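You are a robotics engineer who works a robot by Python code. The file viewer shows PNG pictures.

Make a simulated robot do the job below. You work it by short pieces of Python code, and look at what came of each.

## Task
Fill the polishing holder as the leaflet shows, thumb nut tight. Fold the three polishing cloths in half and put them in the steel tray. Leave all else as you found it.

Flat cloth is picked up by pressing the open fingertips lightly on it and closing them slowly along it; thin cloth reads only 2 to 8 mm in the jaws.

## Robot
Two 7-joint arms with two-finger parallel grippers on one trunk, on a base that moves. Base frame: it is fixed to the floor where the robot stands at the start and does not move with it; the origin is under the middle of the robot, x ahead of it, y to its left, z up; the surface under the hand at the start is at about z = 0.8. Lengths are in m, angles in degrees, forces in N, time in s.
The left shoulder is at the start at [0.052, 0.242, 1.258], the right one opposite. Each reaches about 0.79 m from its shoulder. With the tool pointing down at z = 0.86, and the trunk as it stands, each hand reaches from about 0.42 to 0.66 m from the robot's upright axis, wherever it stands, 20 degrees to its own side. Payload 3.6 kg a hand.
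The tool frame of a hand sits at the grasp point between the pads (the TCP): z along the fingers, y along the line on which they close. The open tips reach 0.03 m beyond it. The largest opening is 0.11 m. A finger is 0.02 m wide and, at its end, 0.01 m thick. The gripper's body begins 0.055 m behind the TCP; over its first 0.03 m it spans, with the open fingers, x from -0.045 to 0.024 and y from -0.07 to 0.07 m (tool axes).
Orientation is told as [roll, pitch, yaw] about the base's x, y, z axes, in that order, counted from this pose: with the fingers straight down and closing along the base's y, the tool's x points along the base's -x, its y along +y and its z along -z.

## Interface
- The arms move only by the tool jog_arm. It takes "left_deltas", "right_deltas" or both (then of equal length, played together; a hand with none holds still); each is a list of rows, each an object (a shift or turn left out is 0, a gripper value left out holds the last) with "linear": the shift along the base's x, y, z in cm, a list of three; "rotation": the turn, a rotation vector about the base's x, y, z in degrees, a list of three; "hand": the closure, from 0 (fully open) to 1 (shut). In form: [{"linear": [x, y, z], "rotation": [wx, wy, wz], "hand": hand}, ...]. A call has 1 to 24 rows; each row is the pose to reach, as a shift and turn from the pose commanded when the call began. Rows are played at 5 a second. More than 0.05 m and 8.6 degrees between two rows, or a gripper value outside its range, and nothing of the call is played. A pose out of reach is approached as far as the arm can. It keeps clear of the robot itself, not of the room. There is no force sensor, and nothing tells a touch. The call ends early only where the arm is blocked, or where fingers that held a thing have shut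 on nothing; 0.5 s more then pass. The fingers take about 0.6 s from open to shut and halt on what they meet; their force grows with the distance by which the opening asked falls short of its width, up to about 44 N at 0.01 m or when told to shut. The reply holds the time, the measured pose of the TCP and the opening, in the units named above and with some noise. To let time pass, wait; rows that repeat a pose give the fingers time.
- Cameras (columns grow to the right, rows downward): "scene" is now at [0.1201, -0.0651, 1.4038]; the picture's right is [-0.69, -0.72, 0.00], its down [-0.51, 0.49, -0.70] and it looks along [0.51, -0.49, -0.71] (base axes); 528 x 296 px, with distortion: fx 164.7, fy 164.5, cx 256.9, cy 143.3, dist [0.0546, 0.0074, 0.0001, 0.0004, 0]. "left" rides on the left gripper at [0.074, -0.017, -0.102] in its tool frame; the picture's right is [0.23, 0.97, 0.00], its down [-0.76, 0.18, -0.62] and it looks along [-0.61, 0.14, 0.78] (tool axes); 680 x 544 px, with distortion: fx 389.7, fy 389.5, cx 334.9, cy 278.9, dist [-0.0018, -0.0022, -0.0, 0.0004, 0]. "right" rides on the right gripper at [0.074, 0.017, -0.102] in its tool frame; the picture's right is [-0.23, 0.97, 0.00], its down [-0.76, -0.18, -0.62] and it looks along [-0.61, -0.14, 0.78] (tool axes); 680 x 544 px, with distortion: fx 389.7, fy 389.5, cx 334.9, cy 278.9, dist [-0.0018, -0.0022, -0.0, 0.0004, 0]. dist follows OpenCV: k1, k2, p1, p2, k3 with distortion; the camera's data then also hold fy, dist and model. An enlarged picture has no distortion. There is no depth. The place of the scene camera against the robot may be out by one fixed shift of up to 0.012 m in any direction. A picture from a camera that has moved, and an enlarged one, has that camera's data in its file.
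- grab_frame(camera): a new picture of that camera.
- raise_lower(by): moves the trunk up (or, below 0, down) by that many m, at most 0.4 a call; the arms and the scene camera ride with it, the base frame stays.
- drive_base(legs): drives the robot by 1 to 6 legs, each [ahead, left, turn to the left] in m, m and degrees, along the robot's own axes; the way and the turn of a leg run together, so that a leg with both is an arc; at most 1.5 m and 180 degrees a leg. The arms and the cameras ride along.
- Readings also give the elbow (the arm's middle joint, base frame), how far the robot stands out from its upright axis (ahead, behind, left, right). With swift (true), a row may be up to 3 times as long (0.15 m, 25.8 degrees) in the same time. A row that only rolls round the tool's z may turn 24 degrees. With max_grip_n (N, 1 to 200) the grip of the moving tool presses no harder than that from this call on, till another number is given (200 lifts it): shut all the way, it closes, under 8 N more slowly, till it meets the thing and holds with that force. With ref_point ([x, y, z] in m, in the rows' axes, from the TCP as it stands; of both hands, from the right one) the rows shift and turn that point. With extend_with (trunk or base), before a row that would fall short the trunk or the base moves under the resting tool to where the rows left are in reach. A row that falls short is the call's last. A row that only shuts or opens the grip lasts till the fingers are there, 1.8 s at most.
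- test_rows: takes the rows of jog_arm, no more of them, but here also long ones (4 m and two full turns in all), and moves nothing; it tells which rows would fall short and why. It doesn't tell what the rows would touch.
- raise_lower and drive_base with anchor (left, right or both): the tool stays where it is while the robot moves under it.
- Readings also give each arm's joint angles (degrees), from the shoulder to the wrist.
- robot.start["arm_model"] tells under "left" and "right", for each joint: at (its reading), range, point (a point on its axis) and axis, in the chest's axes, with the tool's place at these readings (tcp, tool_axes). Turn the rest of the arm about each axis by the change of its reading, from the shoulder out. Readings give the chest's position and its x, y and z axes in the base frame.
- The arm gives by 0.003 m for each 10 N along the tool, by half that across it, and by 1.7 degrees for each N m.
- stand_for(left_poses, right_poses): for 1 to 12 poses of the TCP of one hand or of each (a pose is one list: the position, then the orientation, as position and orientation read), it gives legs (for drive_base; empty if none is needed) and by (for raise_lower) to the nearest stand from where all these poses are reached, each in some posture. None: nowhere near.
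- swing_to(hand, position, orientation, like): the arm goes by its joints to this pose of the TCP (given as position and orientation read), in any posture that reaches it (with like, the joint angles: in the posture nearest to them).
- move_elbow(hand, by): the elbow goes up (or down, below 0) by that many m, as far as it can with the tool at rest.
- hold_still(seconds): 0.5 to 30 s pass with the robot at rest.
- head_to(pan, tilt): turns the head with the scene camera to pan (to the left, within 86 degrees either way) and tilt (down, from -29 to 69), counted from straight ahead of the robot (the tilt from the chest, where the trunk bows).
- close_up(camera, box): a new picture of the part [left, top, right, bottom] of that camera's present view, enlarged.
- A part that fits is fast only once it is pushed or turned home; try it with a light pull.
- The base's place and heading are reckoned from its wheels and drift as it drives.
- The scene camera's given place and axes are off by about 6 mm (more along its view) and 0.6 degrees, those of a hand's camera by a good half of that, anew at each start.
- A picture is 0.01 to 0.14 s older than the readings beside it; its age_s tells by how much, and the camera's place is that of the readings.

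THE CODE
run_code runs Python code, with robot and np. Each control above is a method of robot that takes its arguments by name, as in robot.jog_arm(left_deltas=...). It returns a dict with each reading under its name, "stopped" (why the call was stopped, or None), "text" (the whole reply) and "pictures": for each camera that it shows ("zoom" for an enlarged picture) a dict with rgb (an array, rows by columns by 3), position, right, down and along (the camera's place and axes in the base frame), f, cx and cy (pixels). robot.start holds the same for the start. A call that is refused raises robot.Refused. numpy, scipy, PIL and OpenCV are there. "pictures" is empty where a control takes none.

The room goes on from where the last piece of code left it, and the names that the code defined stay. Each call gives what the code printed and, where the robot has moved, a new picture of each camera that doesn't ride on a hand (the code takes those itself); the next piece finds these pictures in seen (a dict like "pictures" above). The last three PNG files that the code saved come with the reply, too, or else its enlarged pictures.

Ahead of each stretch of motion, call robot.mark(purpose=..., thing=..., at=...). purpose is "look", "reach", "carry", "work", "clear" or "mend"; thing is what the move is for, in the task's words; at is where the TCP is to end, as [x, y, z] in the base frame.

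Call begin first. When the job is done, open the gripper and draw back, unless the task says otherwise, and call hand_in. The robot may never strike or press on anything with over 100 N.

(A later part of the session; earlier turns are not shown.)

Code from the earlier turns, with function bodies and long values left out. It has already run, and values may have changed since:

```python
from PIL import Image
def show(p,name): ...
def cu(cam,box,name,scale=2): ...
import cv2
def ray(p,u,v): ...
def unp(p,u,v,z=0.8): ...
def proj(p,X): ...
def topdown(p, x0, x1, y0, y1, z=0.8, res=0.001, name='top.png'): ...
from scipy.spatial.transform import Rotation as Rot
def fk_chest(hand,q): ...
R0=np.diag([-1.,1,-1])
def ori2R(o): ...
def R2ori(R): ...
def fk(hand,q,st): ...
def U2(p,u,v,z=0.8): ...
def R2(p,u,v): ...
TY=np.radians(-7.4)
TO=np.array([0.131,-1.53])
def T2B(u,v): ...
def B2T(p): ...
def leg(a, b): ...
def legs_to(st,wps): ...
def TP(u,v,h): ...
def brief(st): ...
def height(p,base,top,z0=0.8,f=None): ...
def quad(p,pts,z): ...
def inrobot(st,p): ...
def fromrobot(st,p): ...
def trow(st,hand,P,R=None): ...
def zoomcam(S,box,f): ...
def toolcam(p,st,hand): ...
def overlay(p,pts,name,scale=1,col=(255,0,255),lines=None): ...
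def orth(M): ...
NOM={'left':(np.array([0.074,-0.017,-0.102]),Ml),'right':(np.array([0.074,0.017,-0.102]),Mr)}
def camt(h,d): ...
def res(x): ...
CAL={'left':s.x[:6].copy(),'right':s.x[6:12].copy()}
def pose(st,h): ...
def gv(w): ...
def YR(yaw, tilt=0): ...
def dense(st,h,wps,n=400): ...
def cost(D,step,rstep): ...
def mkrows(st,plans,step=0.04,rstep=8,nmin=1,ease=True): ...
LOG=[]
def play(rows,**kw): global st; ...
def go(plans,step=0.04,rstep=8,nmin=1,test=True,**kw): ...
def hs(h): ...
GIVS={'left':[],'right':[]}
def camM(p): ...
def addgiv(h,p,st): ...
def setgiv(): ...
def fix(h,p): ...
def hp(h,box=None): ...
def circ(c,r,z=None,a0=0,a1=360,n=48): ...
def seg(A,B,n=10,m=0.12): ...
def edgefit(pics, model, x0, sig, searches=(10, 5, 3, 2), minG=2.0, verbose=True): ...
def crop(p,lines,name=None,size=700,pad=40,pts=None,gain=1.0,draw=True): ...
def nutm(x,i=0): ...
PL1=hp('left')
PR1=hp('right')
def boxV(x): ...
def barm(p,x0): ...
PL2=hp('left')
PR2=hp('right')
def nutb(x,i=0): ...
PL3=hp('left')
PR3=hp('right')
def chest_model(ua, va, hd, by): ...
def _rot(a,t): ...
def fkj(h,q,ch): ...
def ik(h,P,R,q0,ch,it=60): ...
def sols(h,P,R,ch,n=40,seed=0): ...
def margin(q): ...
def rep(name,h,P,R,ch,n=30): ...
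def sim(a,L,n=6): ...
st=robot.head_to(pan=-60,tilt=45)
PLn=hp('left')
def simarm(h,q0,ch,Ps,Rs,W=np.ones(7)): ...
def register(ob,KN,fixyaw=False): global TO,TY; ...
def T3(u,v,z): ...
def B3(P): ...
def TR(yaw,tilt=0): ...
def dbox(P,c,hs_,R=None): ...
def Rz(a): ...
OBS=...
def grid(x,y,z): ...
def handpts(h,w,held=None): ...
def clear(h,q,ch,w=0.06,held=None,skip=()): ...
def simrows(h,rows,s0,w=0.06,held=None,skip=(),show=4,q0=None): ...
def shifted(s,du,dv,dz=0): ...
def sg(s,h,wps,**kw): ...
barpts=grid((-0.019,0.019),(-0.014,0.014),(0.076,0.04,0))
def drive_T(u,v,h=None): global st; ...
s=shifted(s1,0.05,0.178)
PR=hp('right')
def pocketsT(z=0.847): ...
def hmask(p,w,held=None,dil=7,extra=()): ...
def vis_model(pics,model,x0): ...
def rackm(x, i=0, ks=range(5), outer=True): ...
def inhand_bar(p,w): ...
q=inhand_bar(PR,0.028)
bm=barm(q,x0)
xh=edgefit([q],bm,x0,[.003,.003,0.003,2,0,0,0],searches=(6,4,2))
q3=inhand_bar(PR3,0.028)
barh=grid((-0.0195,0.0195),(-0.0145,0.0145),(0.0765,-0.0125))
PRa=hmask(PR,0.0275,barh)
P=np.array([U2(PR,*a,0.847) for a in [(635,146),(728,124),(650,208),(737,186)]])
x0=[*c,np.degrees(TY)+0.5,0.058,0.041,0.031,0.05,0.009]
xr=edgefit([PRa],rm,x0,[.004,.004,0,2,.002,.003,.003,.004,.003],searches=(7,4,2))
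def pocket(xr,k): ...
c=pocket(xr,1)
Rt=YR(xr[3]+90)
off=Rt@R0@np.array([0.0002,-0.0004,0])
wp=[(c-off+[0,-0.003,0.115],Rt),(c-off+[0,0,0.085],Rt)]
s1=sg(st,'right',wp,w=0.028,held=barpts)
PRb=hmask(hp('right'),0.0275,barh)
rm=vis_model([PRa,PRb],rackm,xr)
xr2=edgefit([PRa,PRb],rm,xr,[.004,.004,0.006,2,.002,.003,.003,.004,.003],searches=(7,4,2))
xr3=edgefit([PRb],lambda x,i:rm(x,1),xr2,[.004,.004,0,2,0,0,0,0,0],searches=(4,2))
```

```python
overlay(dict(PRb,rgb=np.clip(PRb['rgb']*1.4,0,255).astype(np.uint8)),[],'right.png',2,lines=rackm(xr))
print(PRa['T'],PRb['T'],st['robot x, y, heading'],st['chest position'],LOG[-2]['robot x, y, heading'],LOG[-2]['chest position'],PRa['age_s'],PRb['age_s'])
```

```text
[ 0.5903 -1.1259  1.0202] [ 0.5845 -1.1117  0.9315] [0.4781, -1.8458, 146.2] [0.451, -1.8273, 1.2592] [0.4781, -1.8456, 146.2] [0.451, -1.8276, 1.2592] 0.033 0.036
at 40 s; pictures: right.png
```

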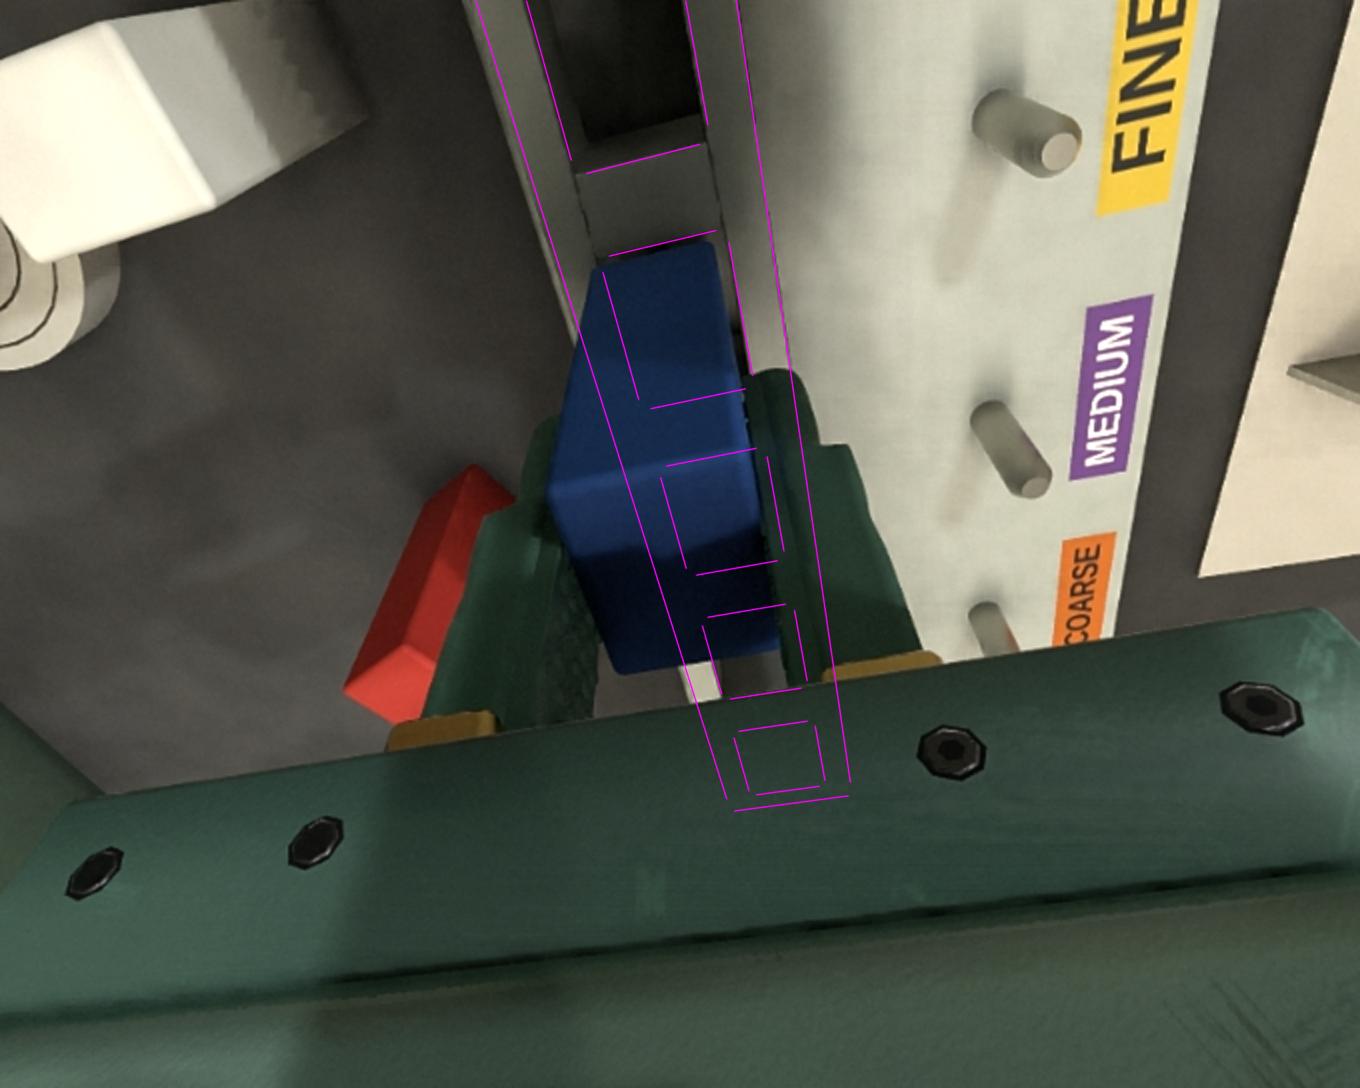

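```python
for h in GIVS:
    for g in GIVS[h]: print(h,g[0],Rot.from_matrix(g[1]@NOM[h][1].T).as_rotvec(degrees=True).round(2))
def boff(h,p,s):
    return p['raw']['position']-(np.array(s[h+'_position'])+ori2R(s[h+'_orientation'])@NOM[h][0])
for h,p,s in [('right',PR1,LOG[0]),('right',PR2,LOG[1]),('right',PR3,LOG[3]),('right',PRa,LOG[-2]),('right',PRb,LOG[-1]),('left',PL1,LOG[0]),('left',PL2,LOG[1]),('left',PL3,LOG[3]),('left',PLn,dict(left_position=[-0.0551,-2.0237,0.9794],left_orientation=[0.2,-0.4,76.2]))]:
    print(h,boff(h,p,s))
```

```text
left [ 0.0736 -0.0177 -0.1023] [-0.05 -0.09 -0.  ]
left [ 0.0742 -0.0176 -0.1026] [0.06 0.02 0.01]
left [ 0.0735 -0.0176 -0.1022] [ 0.   -0.04  0.01]
left [ 0.0744 -0.017  -0.1023] [-0.    0.   -0.04]
right [ 0.0723  0.0181 -0.102 ] [ 0.04 -0.03 -0.06]
right [ 0.0723  0.0178 -0.1017] [ 0.05 -0.03  0.01]
right [ 0.0725  0.0181 -0.102 ] [ 0.07 -0.01 -0.1 ]
right [ 0.0734  0.0157 -0.102 ] [ 0.02  0.03 -0.04]
right [ 0.0736  0.0153 -0.1019] [-0.    0.01 -0.08]
right [ 0.002   0.0002 -0.    ]
right [0.0018 0.0002 0.    ]
right [ 0.0018  0.0003 -0.0001]
right [ 0.0014  0.0002 -0.    ]
right [ 0.0018  0.0003 -0.0001]
left [-0.0007 -0.0003  0.0003]
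left [-0.0006 -0.0005  0.0002]
left [-0.0007 -0.0002  0.0003]
left [0.0003 0.0002 0.0008]
at 40 s; pictures: none, as the robot has not moved
```

```python
BO={'right':np.array([0.0018,0.0003,0]),'left':np.array([-0.0005,-0.0003,0.0003])}
MG={h:orth(np.mean([g[1] for g in GIVS[h]],0)) for h in GIVS}
def fix(h,p):
    if 'raw' in p: p=dict(p,**p['raw'])
    R=camM(p)@MG[h].T; T=p['position']-R@NOM[h][0]-BO[h]
    c=camt(h,CAL[h]); q=dict(p); q['T']=T; q['R']=R; q['raw']={k:p[k] for k in ('position','right','down','along')}; q['hand']=h
    q['position']=T+R@c['position']
    for k in ('right','down','along'): q[k]=R@c[k]
    return q
def pose(s,h):
    if s is st:
        p=hp(h); return p['T'],p['R']
    return np.array(s[h+'_position']),ori2R(s[h+'_orientation'])
PRa=fix('right',PRa); PRb=fix('right',PRb); print(PRb['T'],st['right_position'])
x0=xr.copy(); x0[:2]+=[-0.0024,0.0016]
rm=vis_model([PRa,PRb],lambda x,i:rackm(x,outer=False),x0)
xa=edgefit([PRa],rm,x0,[.003,.003,0,2,.002,.002,.002,0,0],searches=(3,2))
xb_=edgefit([PRb],lambda x,i:rm(x,1),xa,[.003,.003,0,2,0,0,0,0,0],searches=(3,2))
print('pocket-TCP',pocket(xb_,1)-PRb['T'],R2ori(PRb['R']))
# bar's foot in the grip
zb1=hp('right',[270,90,400,200])
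q=inhand_bar(zb1,0.028)
def footm(x,i=0):
    T,B=boxV([x[0],x[1],0.0122,0,0.038,x[2],0.088]); r=0.0004
    return [seg(B[1]+[r,0,r],B[2]+[r,0,r],10,0.2),seg(B[1]+[0,0,0.004],B[1]+[0,0,0.03]),seg(B[2]+[0,0,0.004],B[2]+[0,0,0.03])]
xf=edgefit([q],footm,[0,0,0.027],[.003,.003,.002],searches=(12,6,3))
Image.fromarray(np.hstack([crop(q,footm(xf),size=700,gain=1.5),crop(zb1,rackm(xb_,ks=[1],outer=False),size=700,gain=1.5)])).save('a.png')
```

```text
[ 0.582  -1.1101  0.9314] [0.5821, -1.1101, 0.9315]
fit [ 0.5752 -1.1669  0.847  -5.3095  0.0586  0.0404  0.0302  0.0494  0.009 ] n 54 med 0.13 in 0.96
fit [ 0.5758 -1.1672  0.847  -4.8589  0.0586  0.0404  0.0302  0.0494  0.009 ] n 32 med 0.23 in 1.0
pocket-TCP [-0.0012  0.0013 -0.0844] [-0.1596  0.2184 84.826 ]
fit [-0.0007  0.0002  0.0275] n 30 med 0.22 in 0.93
at 40 s; pictures: a.png
```

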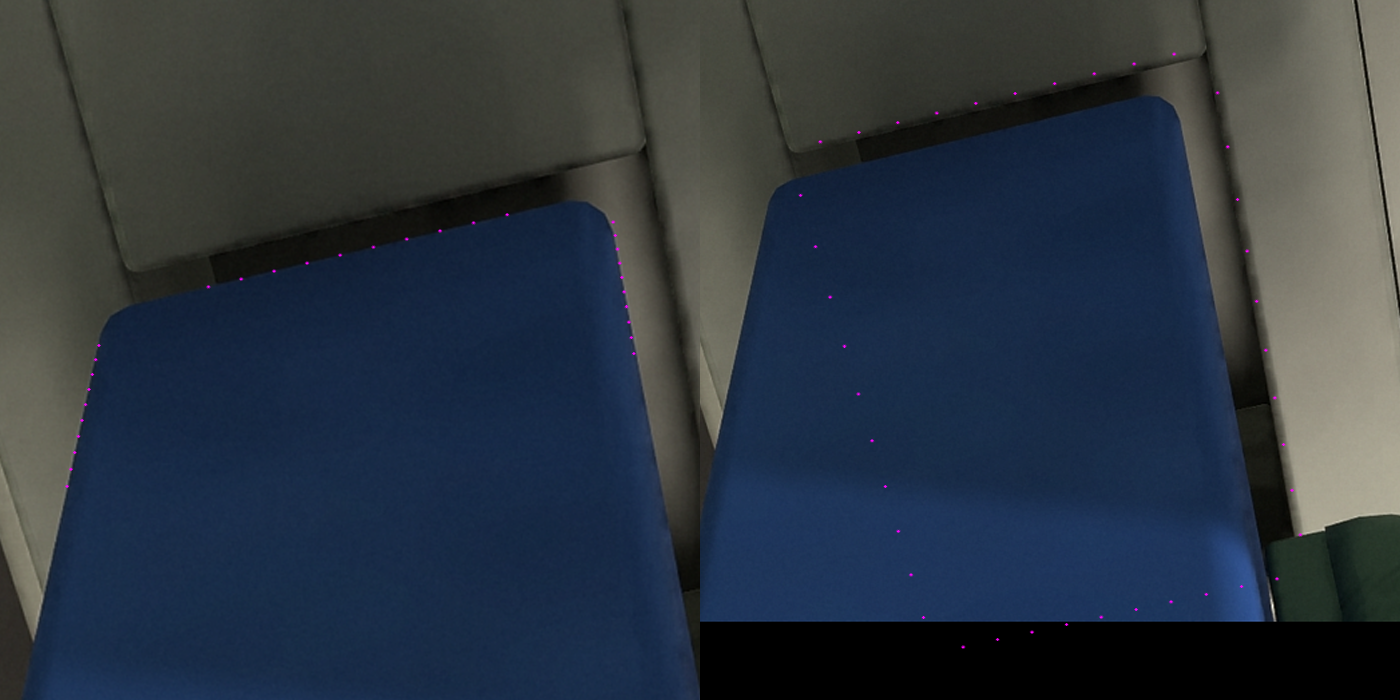

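```python
robot.mark(purpose='work',thing='blue bar',at=list(pocket(xb_,1)+[0,0,0.04]))
T,R=pose(st,'right'); tg=T+[-0.0009,0.0019,0]; Rt=YR(84.9)
go({'right':[(tg+[0,0,-0.004],Rt),(tg+[0,0,-0.0145],Rt)]},step=0.005)
T1,R1=pose(st,'right'); print(T1-tg,R2ori(R1)); hs('right')
zb2=hp('right',[270,90,400,200]); Image.fromarray(np.clip(zb2['rgb']*1.5,0,255).astype(np.uint8)).save('a.png')
```

```text
[ 0.0003 -0.0002 -0.0144] [ 0.319  -0.2042 84.8782]
right [0.5821, -1.1083, 0.917] [0.3, -0.3, 84.9] w 0.0274 q [53.5, 22.5, 76.3, 68.8, 94.6, 124.2, 115.9] el [0.4749, -1.377, 1.079]
at 41 s; pictures: scene, a.png
```

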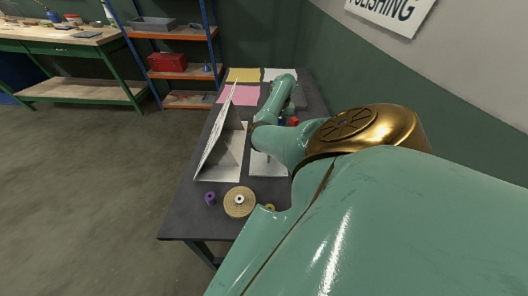

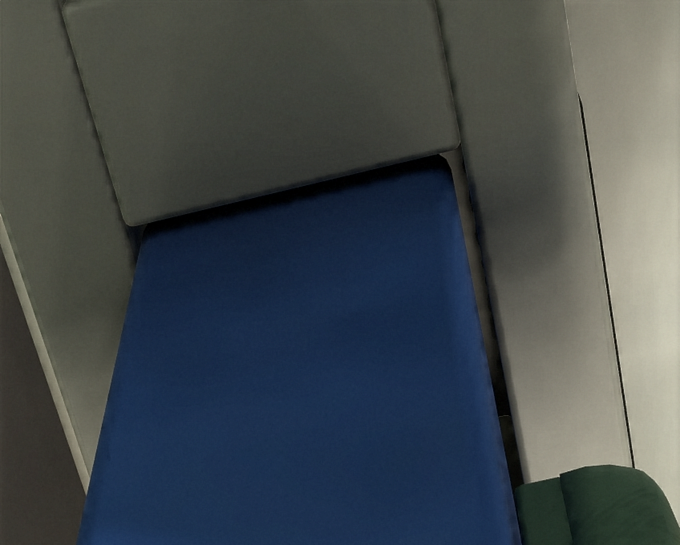

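```python
play({'right_deltas':[{'linear':[0,0,z]} for z in (-0.8,-1.7,-2.4,-2.85,-3.15)]})
T2,R2_=pose(st,'right'); print(T2-T1,T2,R2ori(R2_)); hs('right')
PRc=hp('right'); Image.fromarray(np.clip(PRc['rgb']*1.5,0,255).astype(np.uint8)).save('a.png')
```

```text
[ 0.0006  0.0003 -0.0275] [ 0.5819 -1.1081  0.8895] [ 0.3805 -0.1524 84.7878]
right [0.582, -1.1083, 0.8898] [0.4, -0.2, 84.8] w 0.0274 q [51.6, 22.9, 77.9, 64.5, 99.7, 117.9, 121.3] el [0.483, -1.3789, 1.0721]
at 42 s; pictures: scene, a.png
```

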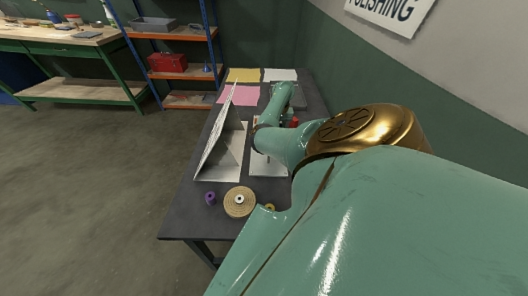

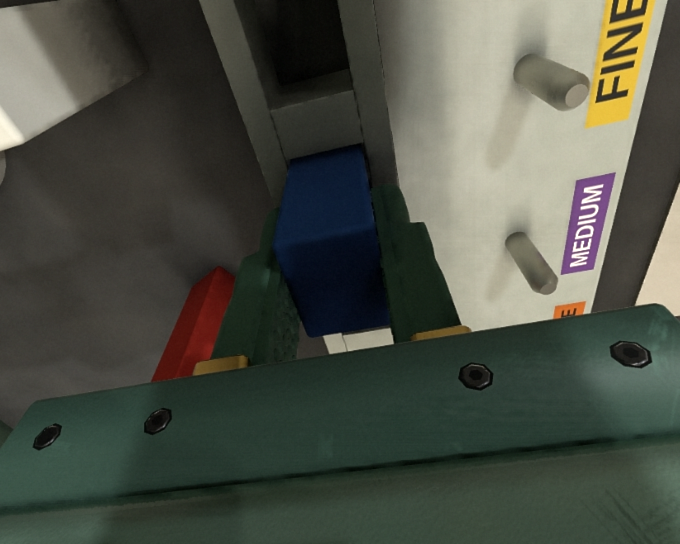

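```python
play({'right_deltas':[{'linear':[0,0,z]} for z in (0.4,0.7)]})
T3_,R3_=pose(st,'right'); print(T3_-T2,R2ori(R3_)); hs('right')
```

```text
[-0.0005  0.      0.0033] [ 0.2547 -0.2094 84.858 ]
right [0.582, -1.1082, 0.8929] [0.2, -0.3, 84.9] w 0.0274 q [51.9, 22.6, 77.7, 65.6, 98.8, 118.8, 120.4] el [0.4801, -1.3799, 1.072]
at 43 s; pictures: scene
```

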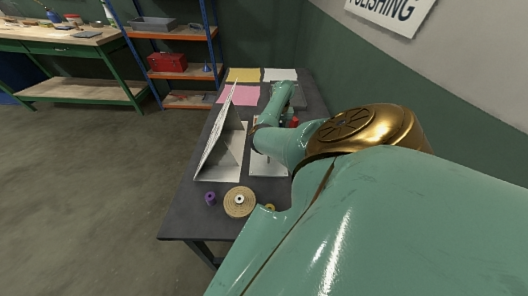

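```python
def wallm(x,i=0):
    L=rackm(xb_,ks=[0],outer=False)[3]; return [L[1:-3]-[0,0,x[0]]]
print(edgefit([PRb],wallm,[0.034],[0.01],searches=(5,3,2)))
crop(PRb,wallm([0.034]),'a.png',gain=2.5)
# pins and labels, for later
def pinm(x,i=0): return [circ(x[:3],x[3],n=20)]
for q_ in [(1060,152),(1036,485)]: print(B3(U2(PRb,*q_,0.851)))
for q_ in [(968,128),(968,378),(968,551)]: print(B3(U2(PRa,*q_,0.851)))
print('white pocket',B3(pocket(xb_,0)),'brown pocket',B3(pocket(xb_,4)))
P=np.array([U2(PRa,*a,0.891) for a in [(240,97),(368,50),(418,165),(298,206)]]); print('white bar',B3(P),B3(P.mean(0)))
P=np.array([U2(PRb,*a,0.891) for a in [(405,648),(344,689),(395,722),(436,667)]]); print('red bar',B3(P))
```

```text
fit [0.035] n 6 med 0.0 in 1.0
[0.035]
[[0.3266 0.4294 0.851 ]]
[[0.3256 0.5149 0.851 ]]
[[0.3265 0.4296 0.851 ]]
[[0.3256 0.5153 0.851 ]]
[[0.3246 0.6001 0.851 ]]
white pocket [[0.4143 0.3922 0.847 ]] brown pocket [[0.4093 0.6264 0.847 ]]
white bar [[0.5208 0.3711 0.891 ]
 [0.4841 0.369  0.891 ]
 [0.4828 0.3962 0.891 ]
 [0.5197 0.3984 0.891 ]] [[0.5018 0.3837 0.891 ]]
red bar [[0.4958 0.502  0.891 ]
 [0.5183 0.513  0.891 ]
 [0.5107 0.5285 0.891 ]
 [0.4908 0.5103 0.891 ]]
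at 43 s; pictures: a.png
```

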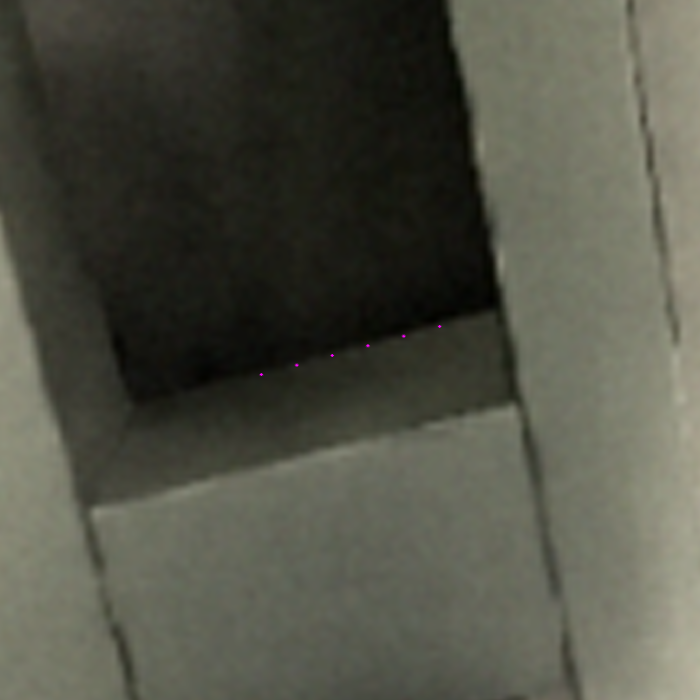

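```python
def reg_holder(xr):
    global TO,TY
    TY=np.radians(xr[3]); Rm=np.array([[np.cos(TY),-np.sin(TY)],[np.sin(TY),np.cos(TY)]]); TO=np.array(xr[:2])-Rm@[0.422,0.396]
xr=xb_.copy(); xr[3]=-5.2; reg_holder(xr)
PV=[0.396+0.0586*k for k in range(5)]
P=np.array([U2(PRa,*a,0.891) for a in [(240,97),(368,50),(418,165),(298,206)]]); x0=[*P.mean(0),np.degrees(TY)+2,0.038,0.028,0.088]
bm=barm(PRa,x0); xw=edgefit([PRa],vis_model([PRa],bm,x0),x0,[.004,.004,0,4,0,0,0],searches=(6,3,2)); print(B3(xw[:3]),xw[3]-np.degrees(TY))
PINS=[B3(U2(PRa,*q_,0.851))[0] for q_ in [(968,128),(968,378),(968,551)]]; print(PINS)
print('robot',B2T(st['robot x, y, heading']))
def setbar(n,u,v,yaw,z=0.847): OBS[n]=((u,v,z),(0.019,0.014,0.044),Rz(yaw))
setbar('blue',0.422,PV[1],90,0.857)
uw,vw,_=B3(xw[:3])[0]; yw=xw[3]-np.degrees(TY)+180
print('to white'); s=sg(st,'right',[(T3(0.422,PV[1],0.94),TR(92)),(T3(0.47,0.42,0.955),TR(140)),(T3(uw,vw,0.925),TR(yw))])
s=sg(s,'right',[(T3(uw,vw,0.879),TR(yw))])
print('to pocket'); s=sg(s,'right',[(T3(uw,vw,0.925),TR(yw+5)),(T3(0.47,0.385,0.945),TR(235)),(T3(0.422,PV[0],0.932),TR(270))],w=0.028,held=barpts,skip=('white',))
s=sg(s,'right',[(T3(0.422,PV[0],0.889),TR(270))],w=0.028,skip=('white',))
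old=OBS['white']; setbar('white',0.422,PV[0],90,0.857)
print('to brown'); s=sg(s,'right',[(T3(0.422,PV[0],0.94),TR(270)),(T3(0.5,0.33,0.96),TR(270,-22)),(T3(0.565,0.262,0.925),TR(270,-45))])
s=sg(s,'right',[(T3(0.565,0.278,0.883),TR(270,-45))]); sb=s
OBS['white']=old
```

```text
fit [ 0.662  -1.1853  0.891  -2.5834  0.038   0.028   0.088 ] n 87 med 0.23 in 1.0
[[0.5095 0.3859 0.891 ]] 2.6166282411543413
[array([0.3348, 0.4347, 0.851 ]), array([0.3352, 0.5204, 0.851 ]), array([0.3355, 0.6052, 0.851 ])]
robot [ 0.3862 -0.2886]
to white
 n 14 end q [ 56.  19.  91.  91.  83. 126.  -2.] el [0.324 0.168 1.077] margins [112.  42.  56.  53.  67.  31.  54.]
   [(('fing', 'blue'), (0.014, 1)), (('fing', 'white'), (0.014, 13)), (('fing', 'rack'), (0.031, 0)), (('fing', 'pins'), (0.048, 0))]
 n 2 end q [ 50.  18.  93.  86.  93. 120.   6.] el [0.338 0.153 1.052] margins [115.  41.  54.  54.  71.  39. 166.]
   [(('fing', 'white'), (0.011, 1)), (('body', 'blue'), (0.042, 1)), (('body', 'white'), (0.043, 1)), (('fing', 'table'), (0.049, 1))]
to pocket
 n 13 end q [ 65.  11.  89.  89.  80. 119. -77.] el [0.271 0.15  1.105] margins [105.  34.  54.  50.  74.  37.  95.]
   [(('held', 'rack'), (0.009, 12)), (('held', 'table'), (0.011, 0)), (('held', 'blue'), (0.021, 12)), (('upper', 'leaflet'), (0.023, 12))]
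 n 2 end q [ 59.  11.  90.  85.  88. 114. -71.] el [0.284 0.141 1.08 ] margins [107.  34.  57.  56.  76.  46.  97.]
   [(('fing', 'rack'), (0.015, 1)), (('upper', 'leaflet'), (0.023, 0)), (('fing', 'blue'), (0.03, 1)), (('fore', 'leaflet'), (0.032, 0))]
to brown
 n 8 end q [  48.   -2.  124.  134.  153.  112. -110.] el [0.287 0.058 1.018] margins [104.  21.  23.   9.  11.  45.  62.]
   [(('fing', 'white'), (0.012, 1)), (('fing', 'brown'), (0.017, 7)), (('upper', 'leaflet'), (0.021, 2)), (('fing', 'rack'), (0.027, 0))]
 n 2 end q [  50.   -0.  127.  125.  159.  101. -110.] el [0.286 0.068 1.024] margins [115.  22.  20.  12.   5.  55.  62.]
   [(('fing', 'brown'), (0.016, 1)), (('body', 'brown'), (0.036, 1)), (('fing', 'table'), (0.054, 1)), (('body', 'bw'), (0.058, 1))]
at 43 s; pictures: none, as the robot has not moved
```

```python
s=sg(st,'right',[(T3(0.422,PV[1],0.95),TR(90))])
s=shifted(s,0.015,-0.07)
print('to white'); s=sg(s,'right',[(T3(0.48,0.39,0.95),TR(140)),(T3(uw,vw,0.925),TR(yw))])
s=sg(s,'right',[(T3(uw,vw,0.879),TR(yw))])
print('to pocket'); s=sg(s,'right',[(T3(uw,vw,0.925),TR(yw+5)),(T3(0.47,0.385,0.945),TR(235)),(T3(0.422,PV[0],0.932),TR(270))],w=0.028,held=barpts,skip=('white',))
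s=sg(s,'right',[(T3(0.422,PV[0],0.889),TR(270))],w=0.028,skip=('white',))
old=OBS['white']; setbar('white',0.422,PV[0],90,0.857)
print('to brown'); s=sg(s,'right',[(T3(0.422,PV[0],0.94),TR(270)),(T3(0.5,0.33,0.96),TR(270,-22)),(T3(0.565,0.262,0.925),TR(270,-45))])
s=sg(s,'right',[(T3(0.565,0.278,0.883),TR(270,-45))]); sb=s
OBS['white']=old
```

```text
n 2 end q [ 57.  23.  75.  72.  87. 131. 110.] el [0.333 0.184 1.091] margins [113.  46.  70.  65.  68.  33.  54.]
   [(('fing', 'blue'), (0.015, 0)), (('fing', 'rack'), (0.034, 0)), (('fing', 'pins'), (0.049, 0)), (('fing', 'red'), (0.052, 0))]
to white
 n 13 end q [ 52.  29.  82.  69.  92. 125.  14.] el [0.387 0.126 1.084] margins [113.  46.  65.  67.  72.  33.  64.]
   [(('fing', 'white'), (0.013, 12)), (('fing', 'blue'), (0.047, 0)), (('fing', 'brown'), (0.058, 12)), (('fing', 'red'), (0.07, 10))]
 n 2 end q [ 49.  29.  85.  63. 101. 115.  23.] el [0.398 0.119 1.071] margins [115.  52.  62.  61.  63.  41. 149.]
   [(('fing', 'white'), (0.012, 1)), (('body', 'blue'), (0.042, 1)), (('body', 'white'), (0.043, 1)), (('fing', 'table'), (0.049, 1))]
to pocket
 n 13 end q [ 57.  24.  74.  65.  92. 124. -62.] el [0.351 0.117 1.094] margins [113.  47.  63.  63.  65.  35. 110.]
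   [(('held', 'rack'), (0.009, 12)), (('held', 'table'), (0.011, 0)), (('held', 'blue'), (0.021, 12)), (('fing', 'blue'), (0.03, 12))]
 n 2 end q [ 54.  24.  77.  60. 100. 115. -54.] el [0.362 0.113 1.081] margins [114.  47.  70.  58.  64.  42. 112.]
   [(('fing', 'rack'), (0.015, 1)), (('fing', 'blue'), (0.03, 1)), (('body', 'blue'), (0.046, 1)), (('body', 'spindle'), (0.058, 1))]
to brown
 n 8 end q [ 38.  -3. 105. 124. 154. 100. -85.] el [ 0.334 -0.033  0.99 ] margins [104.  20.  42.  20.  10.  37.  87.]
   [(('fing', 'white'), (0.012, 1)), (('fing', 'brown'), (0.017, 7)), (('fing', 'rack'), (0.027, 0)), (('fing', 'blue'), (0.034, 0))]
 n 2 end q [ 39.  -2. 109. 116. 160.  89. -85.] el [ 0.333 -0.027  0.993] margins [104.  20.  38.  22.   4.  67.  87.]
   [(('fing', 'brown'), (0.016, 1)), (('body', 'brown'), (0.036, 1)), (('fing', 'table'), (0.054, 1)), (('body', 'bw'), (0.058, 1))]
at 43 s; pictures: none, as the robot has not moved
```

```python
play({'right_deltas':[{'linear':[0,0,-0.4]}]})
robot.mark(purpose='clear',thing='blue bar',at=list(T3(0.422,PV[1],0.95)))
g=gv(0.052)
play({'right_deltas':[{'hand':g},{'linear':[0,0,1.5],'hand':g},{'linear':[0,0,4.5],'hand':gv(0.058)},{'linear':[0,0,6.1],'hand':gv(0.06)}]})
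PRd=hp('right')
robot.mark(purpose='reach',thing='white bar',at=list(T3(uw,vw,0.879)))
drive_T(0.401,-0.359)
go({'right':[(T3(0.48,0.39,0.95),TR(140)),(T3(uw,vw,0.925),TR(yw))]}); hs('right'); print(B3(st['right_elbow']))
def findbar(p,P0,yaw,w=0.06,name='a.png',ztop=0.891,sz=0,S=(16,8,4,2)):
    hmask(p,w); x0=[P0[0],P0[1],ztop,yaw,0.038,0.028,0.088]
    for it in range(2):
        bm=vis_model([p],barm(p,x0),x0); x0=edgefit([p],bm,x0,[.006,.006,sz,4,0,0,0],searches=S if it==0 else (3,2),verbose=it==1)
    if name: crop(p,bm(x0),name,gain=1.3)
    return x0
PR=hp('right'); xw=findbar(PR,xw[:3],xw[3],sz=0.004); print(xw[:3]-PR['T'],R2ori(PR['R']))
Image.fromarray(np.hstack([PRd['rgb'],PR['rgb']])).save('b.png')
```

```text
robot T [ 0.401 -0.36 ] 151.4 right T [0.4375 0.3854 0.9494]
right [0.6628, -1.1854, 0.9256] [-0.2, -0.2, 177.3] w 0.0605 q [51.8, 29.0, 82.0, 69.1, 92.7, 125.7, 13.9] el [0.5179, -1.4342, 1.0829]
[[0.3885 0.1249 1.0829]]
fit [ 0.6611 -1.1864  0.8903 -3.2557  0.038   0.028   0.088 ] n 85 med 0.24 in 0.95
[-0.0015 -0.0005 -0.0354] [ -0.1177  -0.2298 177.3135]
at 50 s; pictures: scene, a.png, b.png
```

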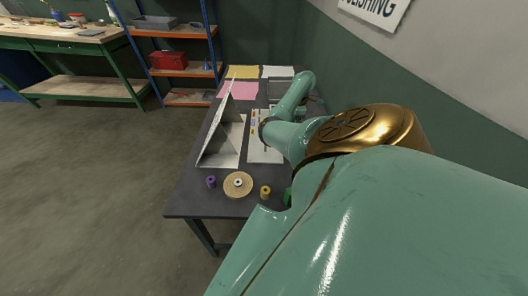

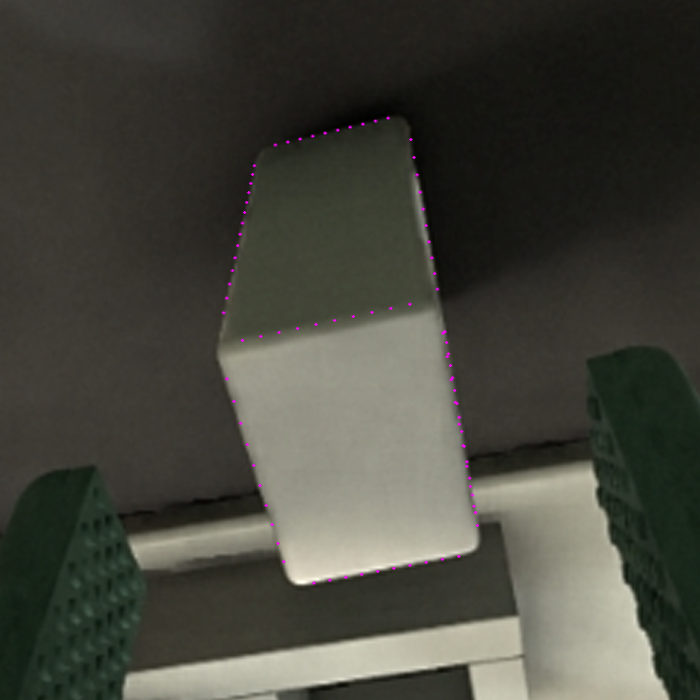

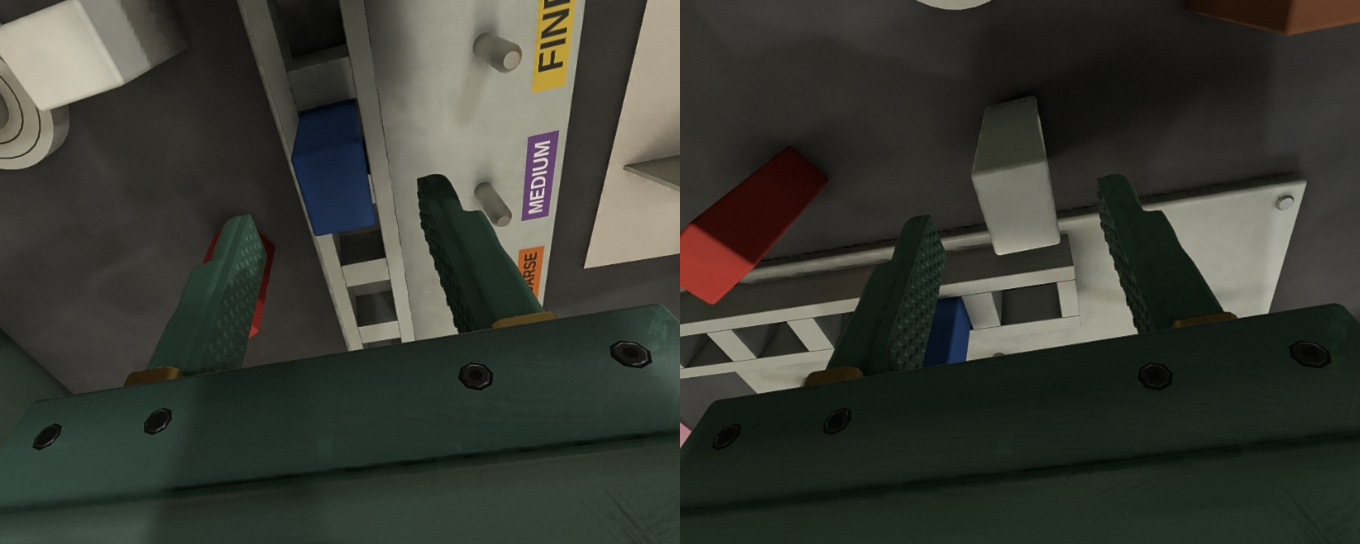

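```python
PRw=PR
P=np.array([U2(PR,2*a[0],2*a[1],0.891) for a in [(32,304),(75,261),(21,213)]]); print('red',B3(P))
blueX=np.vstack(boxV([*pocket(xr,1)[:2],0.901,xr[3]+90,0.04,0.03,0.055])); whiteX=np.vstack(boxV(xw))
hmask(PRw,0.06,extra=[blueX,whiteX])
rm=vis_model([PRw],lambda x,i:rackm(x,outer=False),xr)
xr4=edgefit([PRw],rm,xr,[.004,.004,0.003,1,0,0,0,0,0],searches=(6,3,2)); print(B3(xr4[:3]))
crop(PRw,rm(xr4),'b.png',gain=1.4)
go({'right':[([xw[0],xw[1],0.905],YR(xw[3]+180+0.3)),([xw[0],xw[1],0.8787],YR(xw[3]+180+0.3))]},step=0.018)
play({'right_deltas':[{'hand':1.0}]}); hs('right')
def barfoot(zt=0.0122):
    p=hp('right',[270,90,400,200]); q=inhand_bar(p,0.028)
    def footm(x,i=0):
        T,B=boxV([x[0],x[1],zt,0,0.038,x[2],0.088]); r=0.0004
        return [seg(B[1]+[r,0,r],B[2]+[r,0,r],10,0.2),seg(B[1]+[0,0,0.004],B[1]+[0,0,0.03]),seg(B[2]+[0,0,0.004],B[2]+[0,0,0.03])]
    xf=edgefit([q],footm,[-0.0005,0,0.0275],[.003,.003,.001],searches=(14,6,3)); return xf,crop(q,footm(xf),size=600,gain=1.5)
robot.mark(purpose='carry',thing='white bar',at=list(T3(0.422,PV[0],0.889)))
c=pocket(xr4,0)
go({'right':[([xw[0],xw[1],0.925],TR(yw+5)),(T3(0.47,0.385,0.945),TR(235)),([c[0],c[1],0.932],TR(270))]}); hs('right')
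xf,im=barfoot()
PR=hmask(hp('right'),0.0275,barh,extra=[blueX])
overlay(dict(PR,rgb=np.clip(PR['rgb']*1.4,0,255).astype(np.uint8)),[],'right.png',2,lines=rackm(xr4))
Image.fromarray(im).save('a.png')
```

```text
red [[0.4875 0.5354 0.891 ]
 [0.5064 0.5005 0.891 ]
 [0.5315 0.5075 0.891 ]]
fit [ 0.5733 -1.1679  0.8473 -5.2237  0.0586  0.0404  0.0302  0.0494  0.009 ] n 110 med 0.24 in 1.0
[[0.4196 0.3951 0.8473]]
right [0.6604, -1.1866, 0.8788] [-0.1, 0.2, 177.2] w 0.0274 q [48.4, 28.1, 84.9, 63.8, 100.6, 115.7, 22.4] el [0.524, -1.4428, 1.0691]
right [0.5735, -1.1679, 0.9316] [0.2, 0.0, -95.4] w 0.0274 q [56.0, 23.6, 73.2, 65.4, 93.0, 125.1, -61.3] el [0.48, -1.44, 1.091]
fit [-0.0012  0.0003  0.0271] n 30 med 0.35 in 0.83
at 56 s; pictures: scene, b.png, right.png, a.png
```

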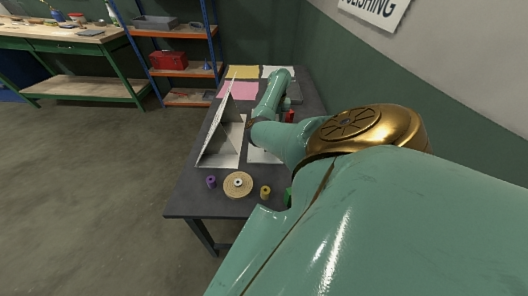

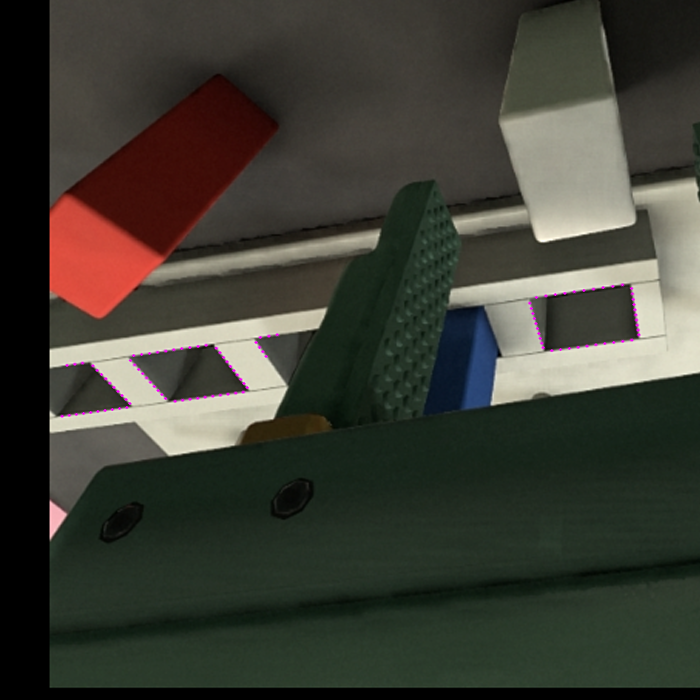

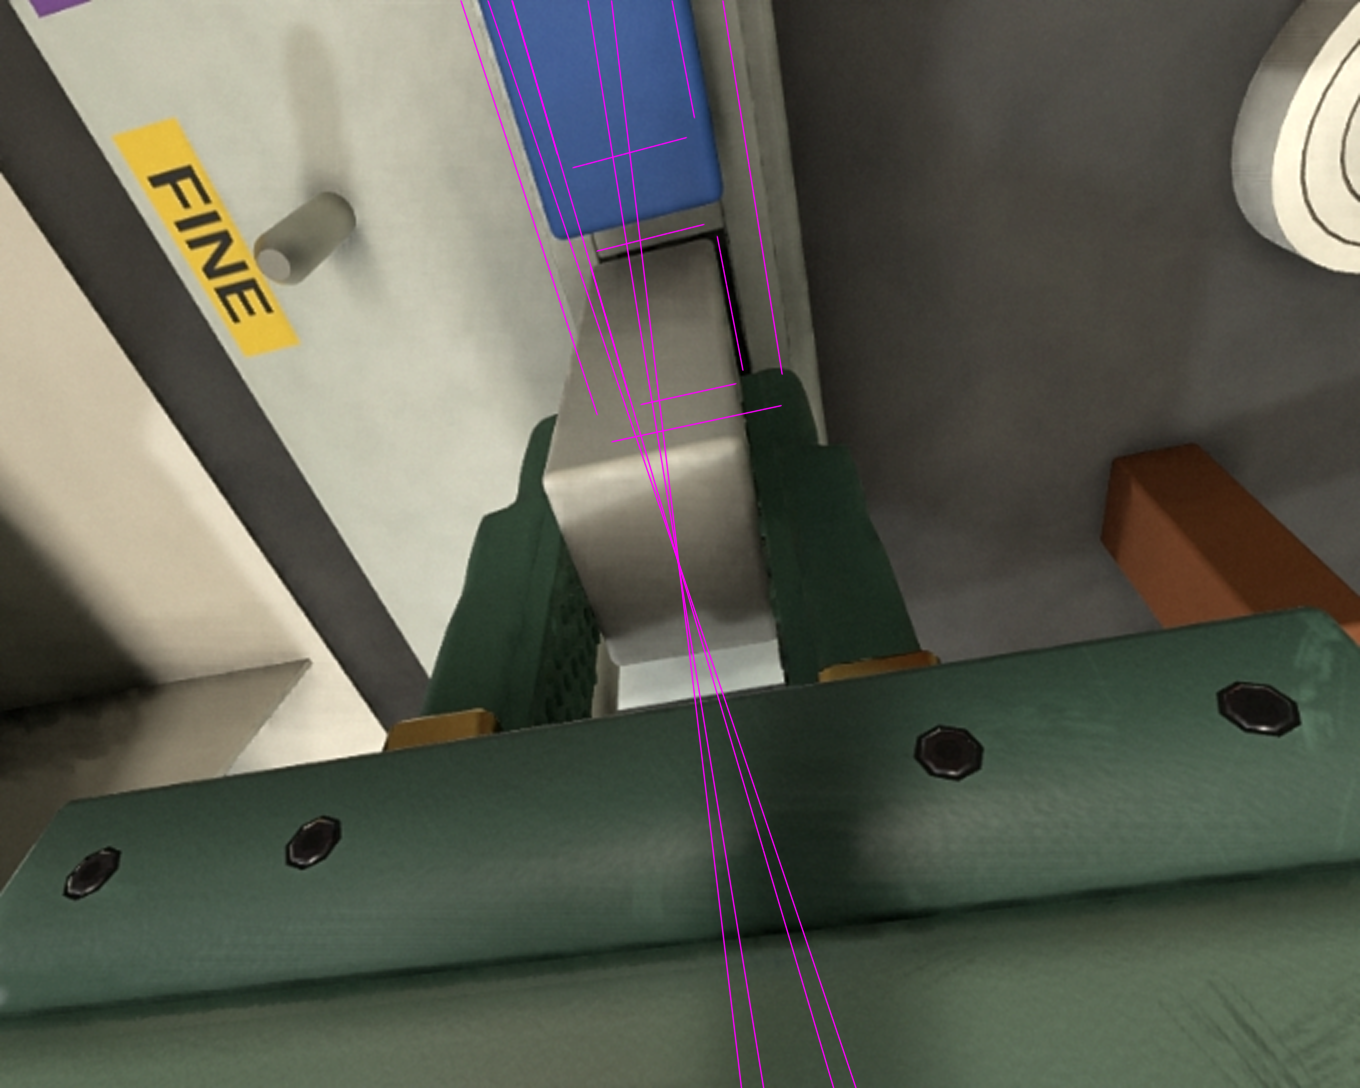

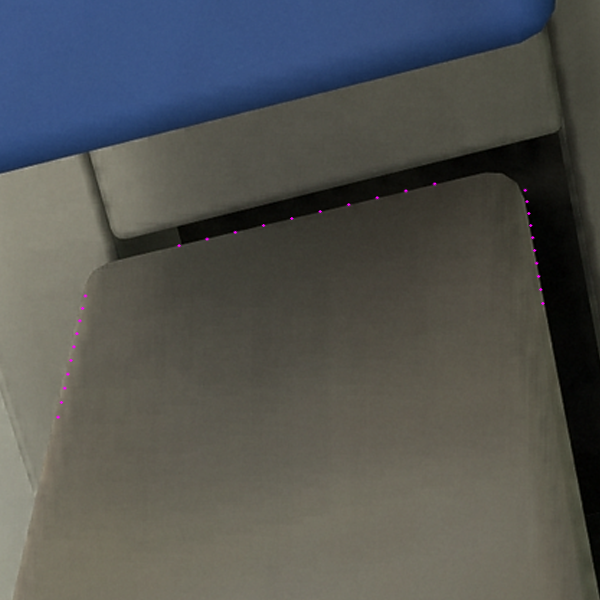

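```python
def lineup(k,xr,zt=0.0122,extra=(),S=(30,14,6,3)):
    p=hp('right',[270,90,400,200]); q=inhand_bar(p,0.028)
    def footm(x,i=0):
        T,B=boxV([x[0],x[1],zt,0,0.038,0.0275,0.088]); r=0.0004
        return [seg(B[1]+[r,0,r],B[2]+[r,0,r],10,0.2),seg(B[1]+[0,0,0.004],B[1]+[0,0,0.03]),seg(B[2]+[0,0,0.004],B[2]+[0,0,0.03])]
    xf=edgefit([q],footm,[-0.0007,0.0002],[.003,.003],searches=(12,6,3))
    return p,q,xf,footm
p,q,xf,footm=lineup(0,xr4)
Image.fromarray(np.clip(p['rgb']*1.5,0,255).astype(np.uint8)).save('a.png')
```

```text
fit [-0.0012  0.0002] n 28 med 0.5 in 0.64
at 56 s; pictures: a.png
```

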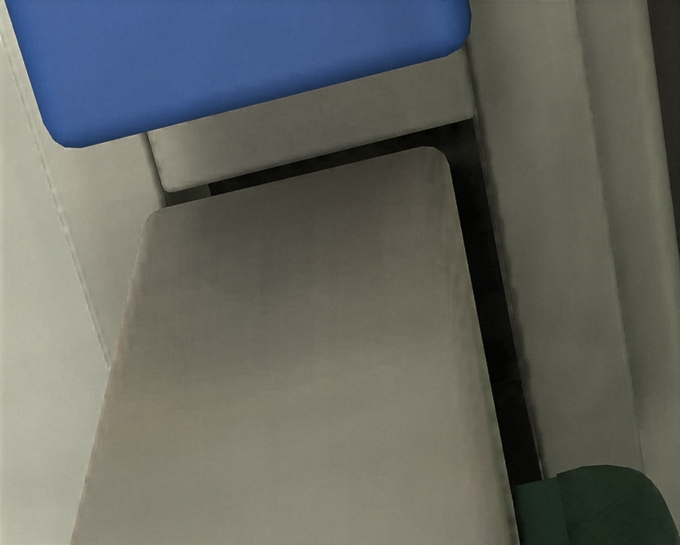

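```python
def pocket_from_corners(p,a,b,z=0.8473):
    A=unp(p,*a,z); B=unp(p,*b,z); m=(A+B)/2; e=(B-A)/np.linalg.norm(B-A); n=np.array([-e[1],e[0],0])
    if n@(m-p['position'])<0: n=-n
    print('width',np.linalg.norm(B-A).round(4),'yaw',np.degrees(np.arctan2(n[1],n[0])).round(1)); return m+n*0.0202
c=pocket_from_corners(p,(166,193),(476,116))
foot=p['T']+p['R']@R0@np.array([xf[0],xf[1],-0.076]); d=c-foot; print(d)
def insert_bar(d,Rt,zrim_gap,seat):
    # d: sideways correction; zrim_gap: foot above the rim now; seat: way down to the floor
    T,R=pose(st,'right'); tg=T+[d[0],d[1],0]
    go({'right':[(tg+[0,0,-(zrim_gap-0.004)],Rt),(tg+[0,0,-(zrim_gap+0.006)],Rt)]},step=0.005)
    T1,R1=pose(st,'right'); e=T1-tg+[0,0,zrim_gap+0.006]; print('dip error',e,Rot.from_matrix(R1@Rt.T).as_rotvec(degrees=True))
    if e[2]>0.0012: print('touching the rim'); return False
    rest=(seat-(zrim_gap+0.006)+0.002)*100
    play({'right_deltas':[{'linear':[0,0,-rest*f]} for f in (0.27,0.58,0.82,0.94,1.0)]})
    T2,R2_=pose(st,'right'); print('went',T2-T1,'asked',rest,'z',T2[2]); return True
robot.mark(purpose='work',thing='white bar',at=list(c+[0,0,0.042]))
ok=insert_bar(d,TR(270),-d[2],-d[2]+0.034)
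show(hp('right'),'a.png')
```

```text
width 0.0297 yaw -95.2
[ 0.0016 -0.0031 -0.0084]
dip error [0.0003 0.0008 0.0002] [-0.1549 -0.132   0.0922]
went [ 0.     -0.0007 -0.0261] asked 3.0000000000000004 z 0.8914163933792503
at 58 s; pictures: scene, a.png
```

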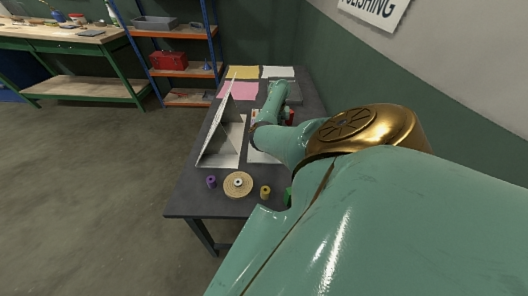

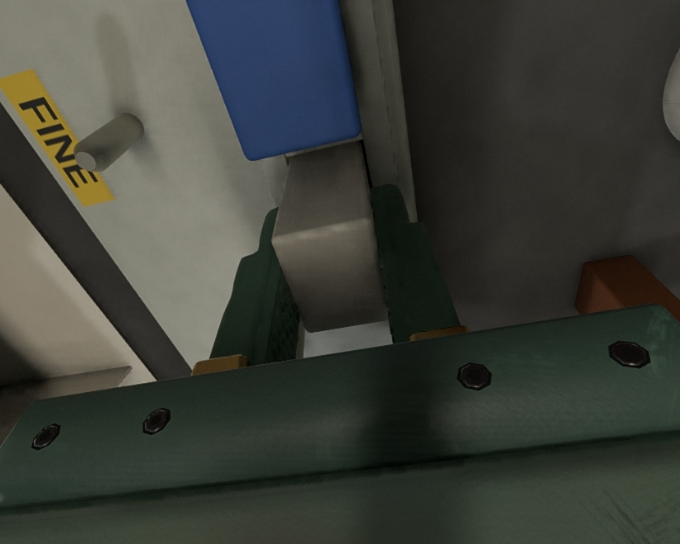

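```python
print(B3(np.array([U2(PR,*a,0.803) for a in [(1113,460),(1198,444),(1101,538)]])))
def release(h='right',w=0.052,ease=0.3):
    play({h+'_deltas':[{'linear':[0,0,ease],'hand':gv(w)}]})
setbar('white',0.422,PV[0],90,0.857)
robot.mark(purpose='clear',thing='white bar',at=list(T3(0.422,PV[0],0.94)))
release()
robot.mark(purpose='reach',thing='brown bar',at=list(T3(0.565,0.28,0.883)))
T,R=pose(st,'right')
wp=[(T+[0,0,0.02],TR(270),gv(0.055)),(T+[0,0,0.05],TR(270),gv(0.06)),(T3(0.5,0.335,0.965),TR(270,-22)),(T3(0.565,0.268,0.93),TR(270,-45))]
s=sg(st,'right',wp)
go({'right':wp}); hs('right'); print(B3(st['right_elbow']))
PR=hp('right'); overlay(PR,[T3(0.565,0.28,0.891)],'right.png',2)
```

```text
[[0.553  0.2942 0.803 ]
 [0.5806 0.294  0.803 ]
 [0.5525 0.2596 0.803 ]]
 n 8 end q [ 38.  -2. 104. 124. 153. 101. -85.] el [ 0.336 -0.027  0.991] margins [104.  21.  43.  20.  11.  35.  87.]
   [(('fing', 'white'), (0.013, 1)), (('fing', 'brown'), (0.021, 7)), (('fing', 'rack'), (0.028, 0)), (('fing', 'blue'), (0.036, 0))]
right [0.707, -1.3083, 0.9312] [0.0, 45.2, -95.3] w 0.0595 q [37.2, -2.2, 104.2, 124.2, 153.5, 100.4, -83.9] el [0.4541, -1.5839, 0.9901]
[[ 0.3386 -0.03    0.9901]]
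at 61 s; pictures: scene, right.png
```

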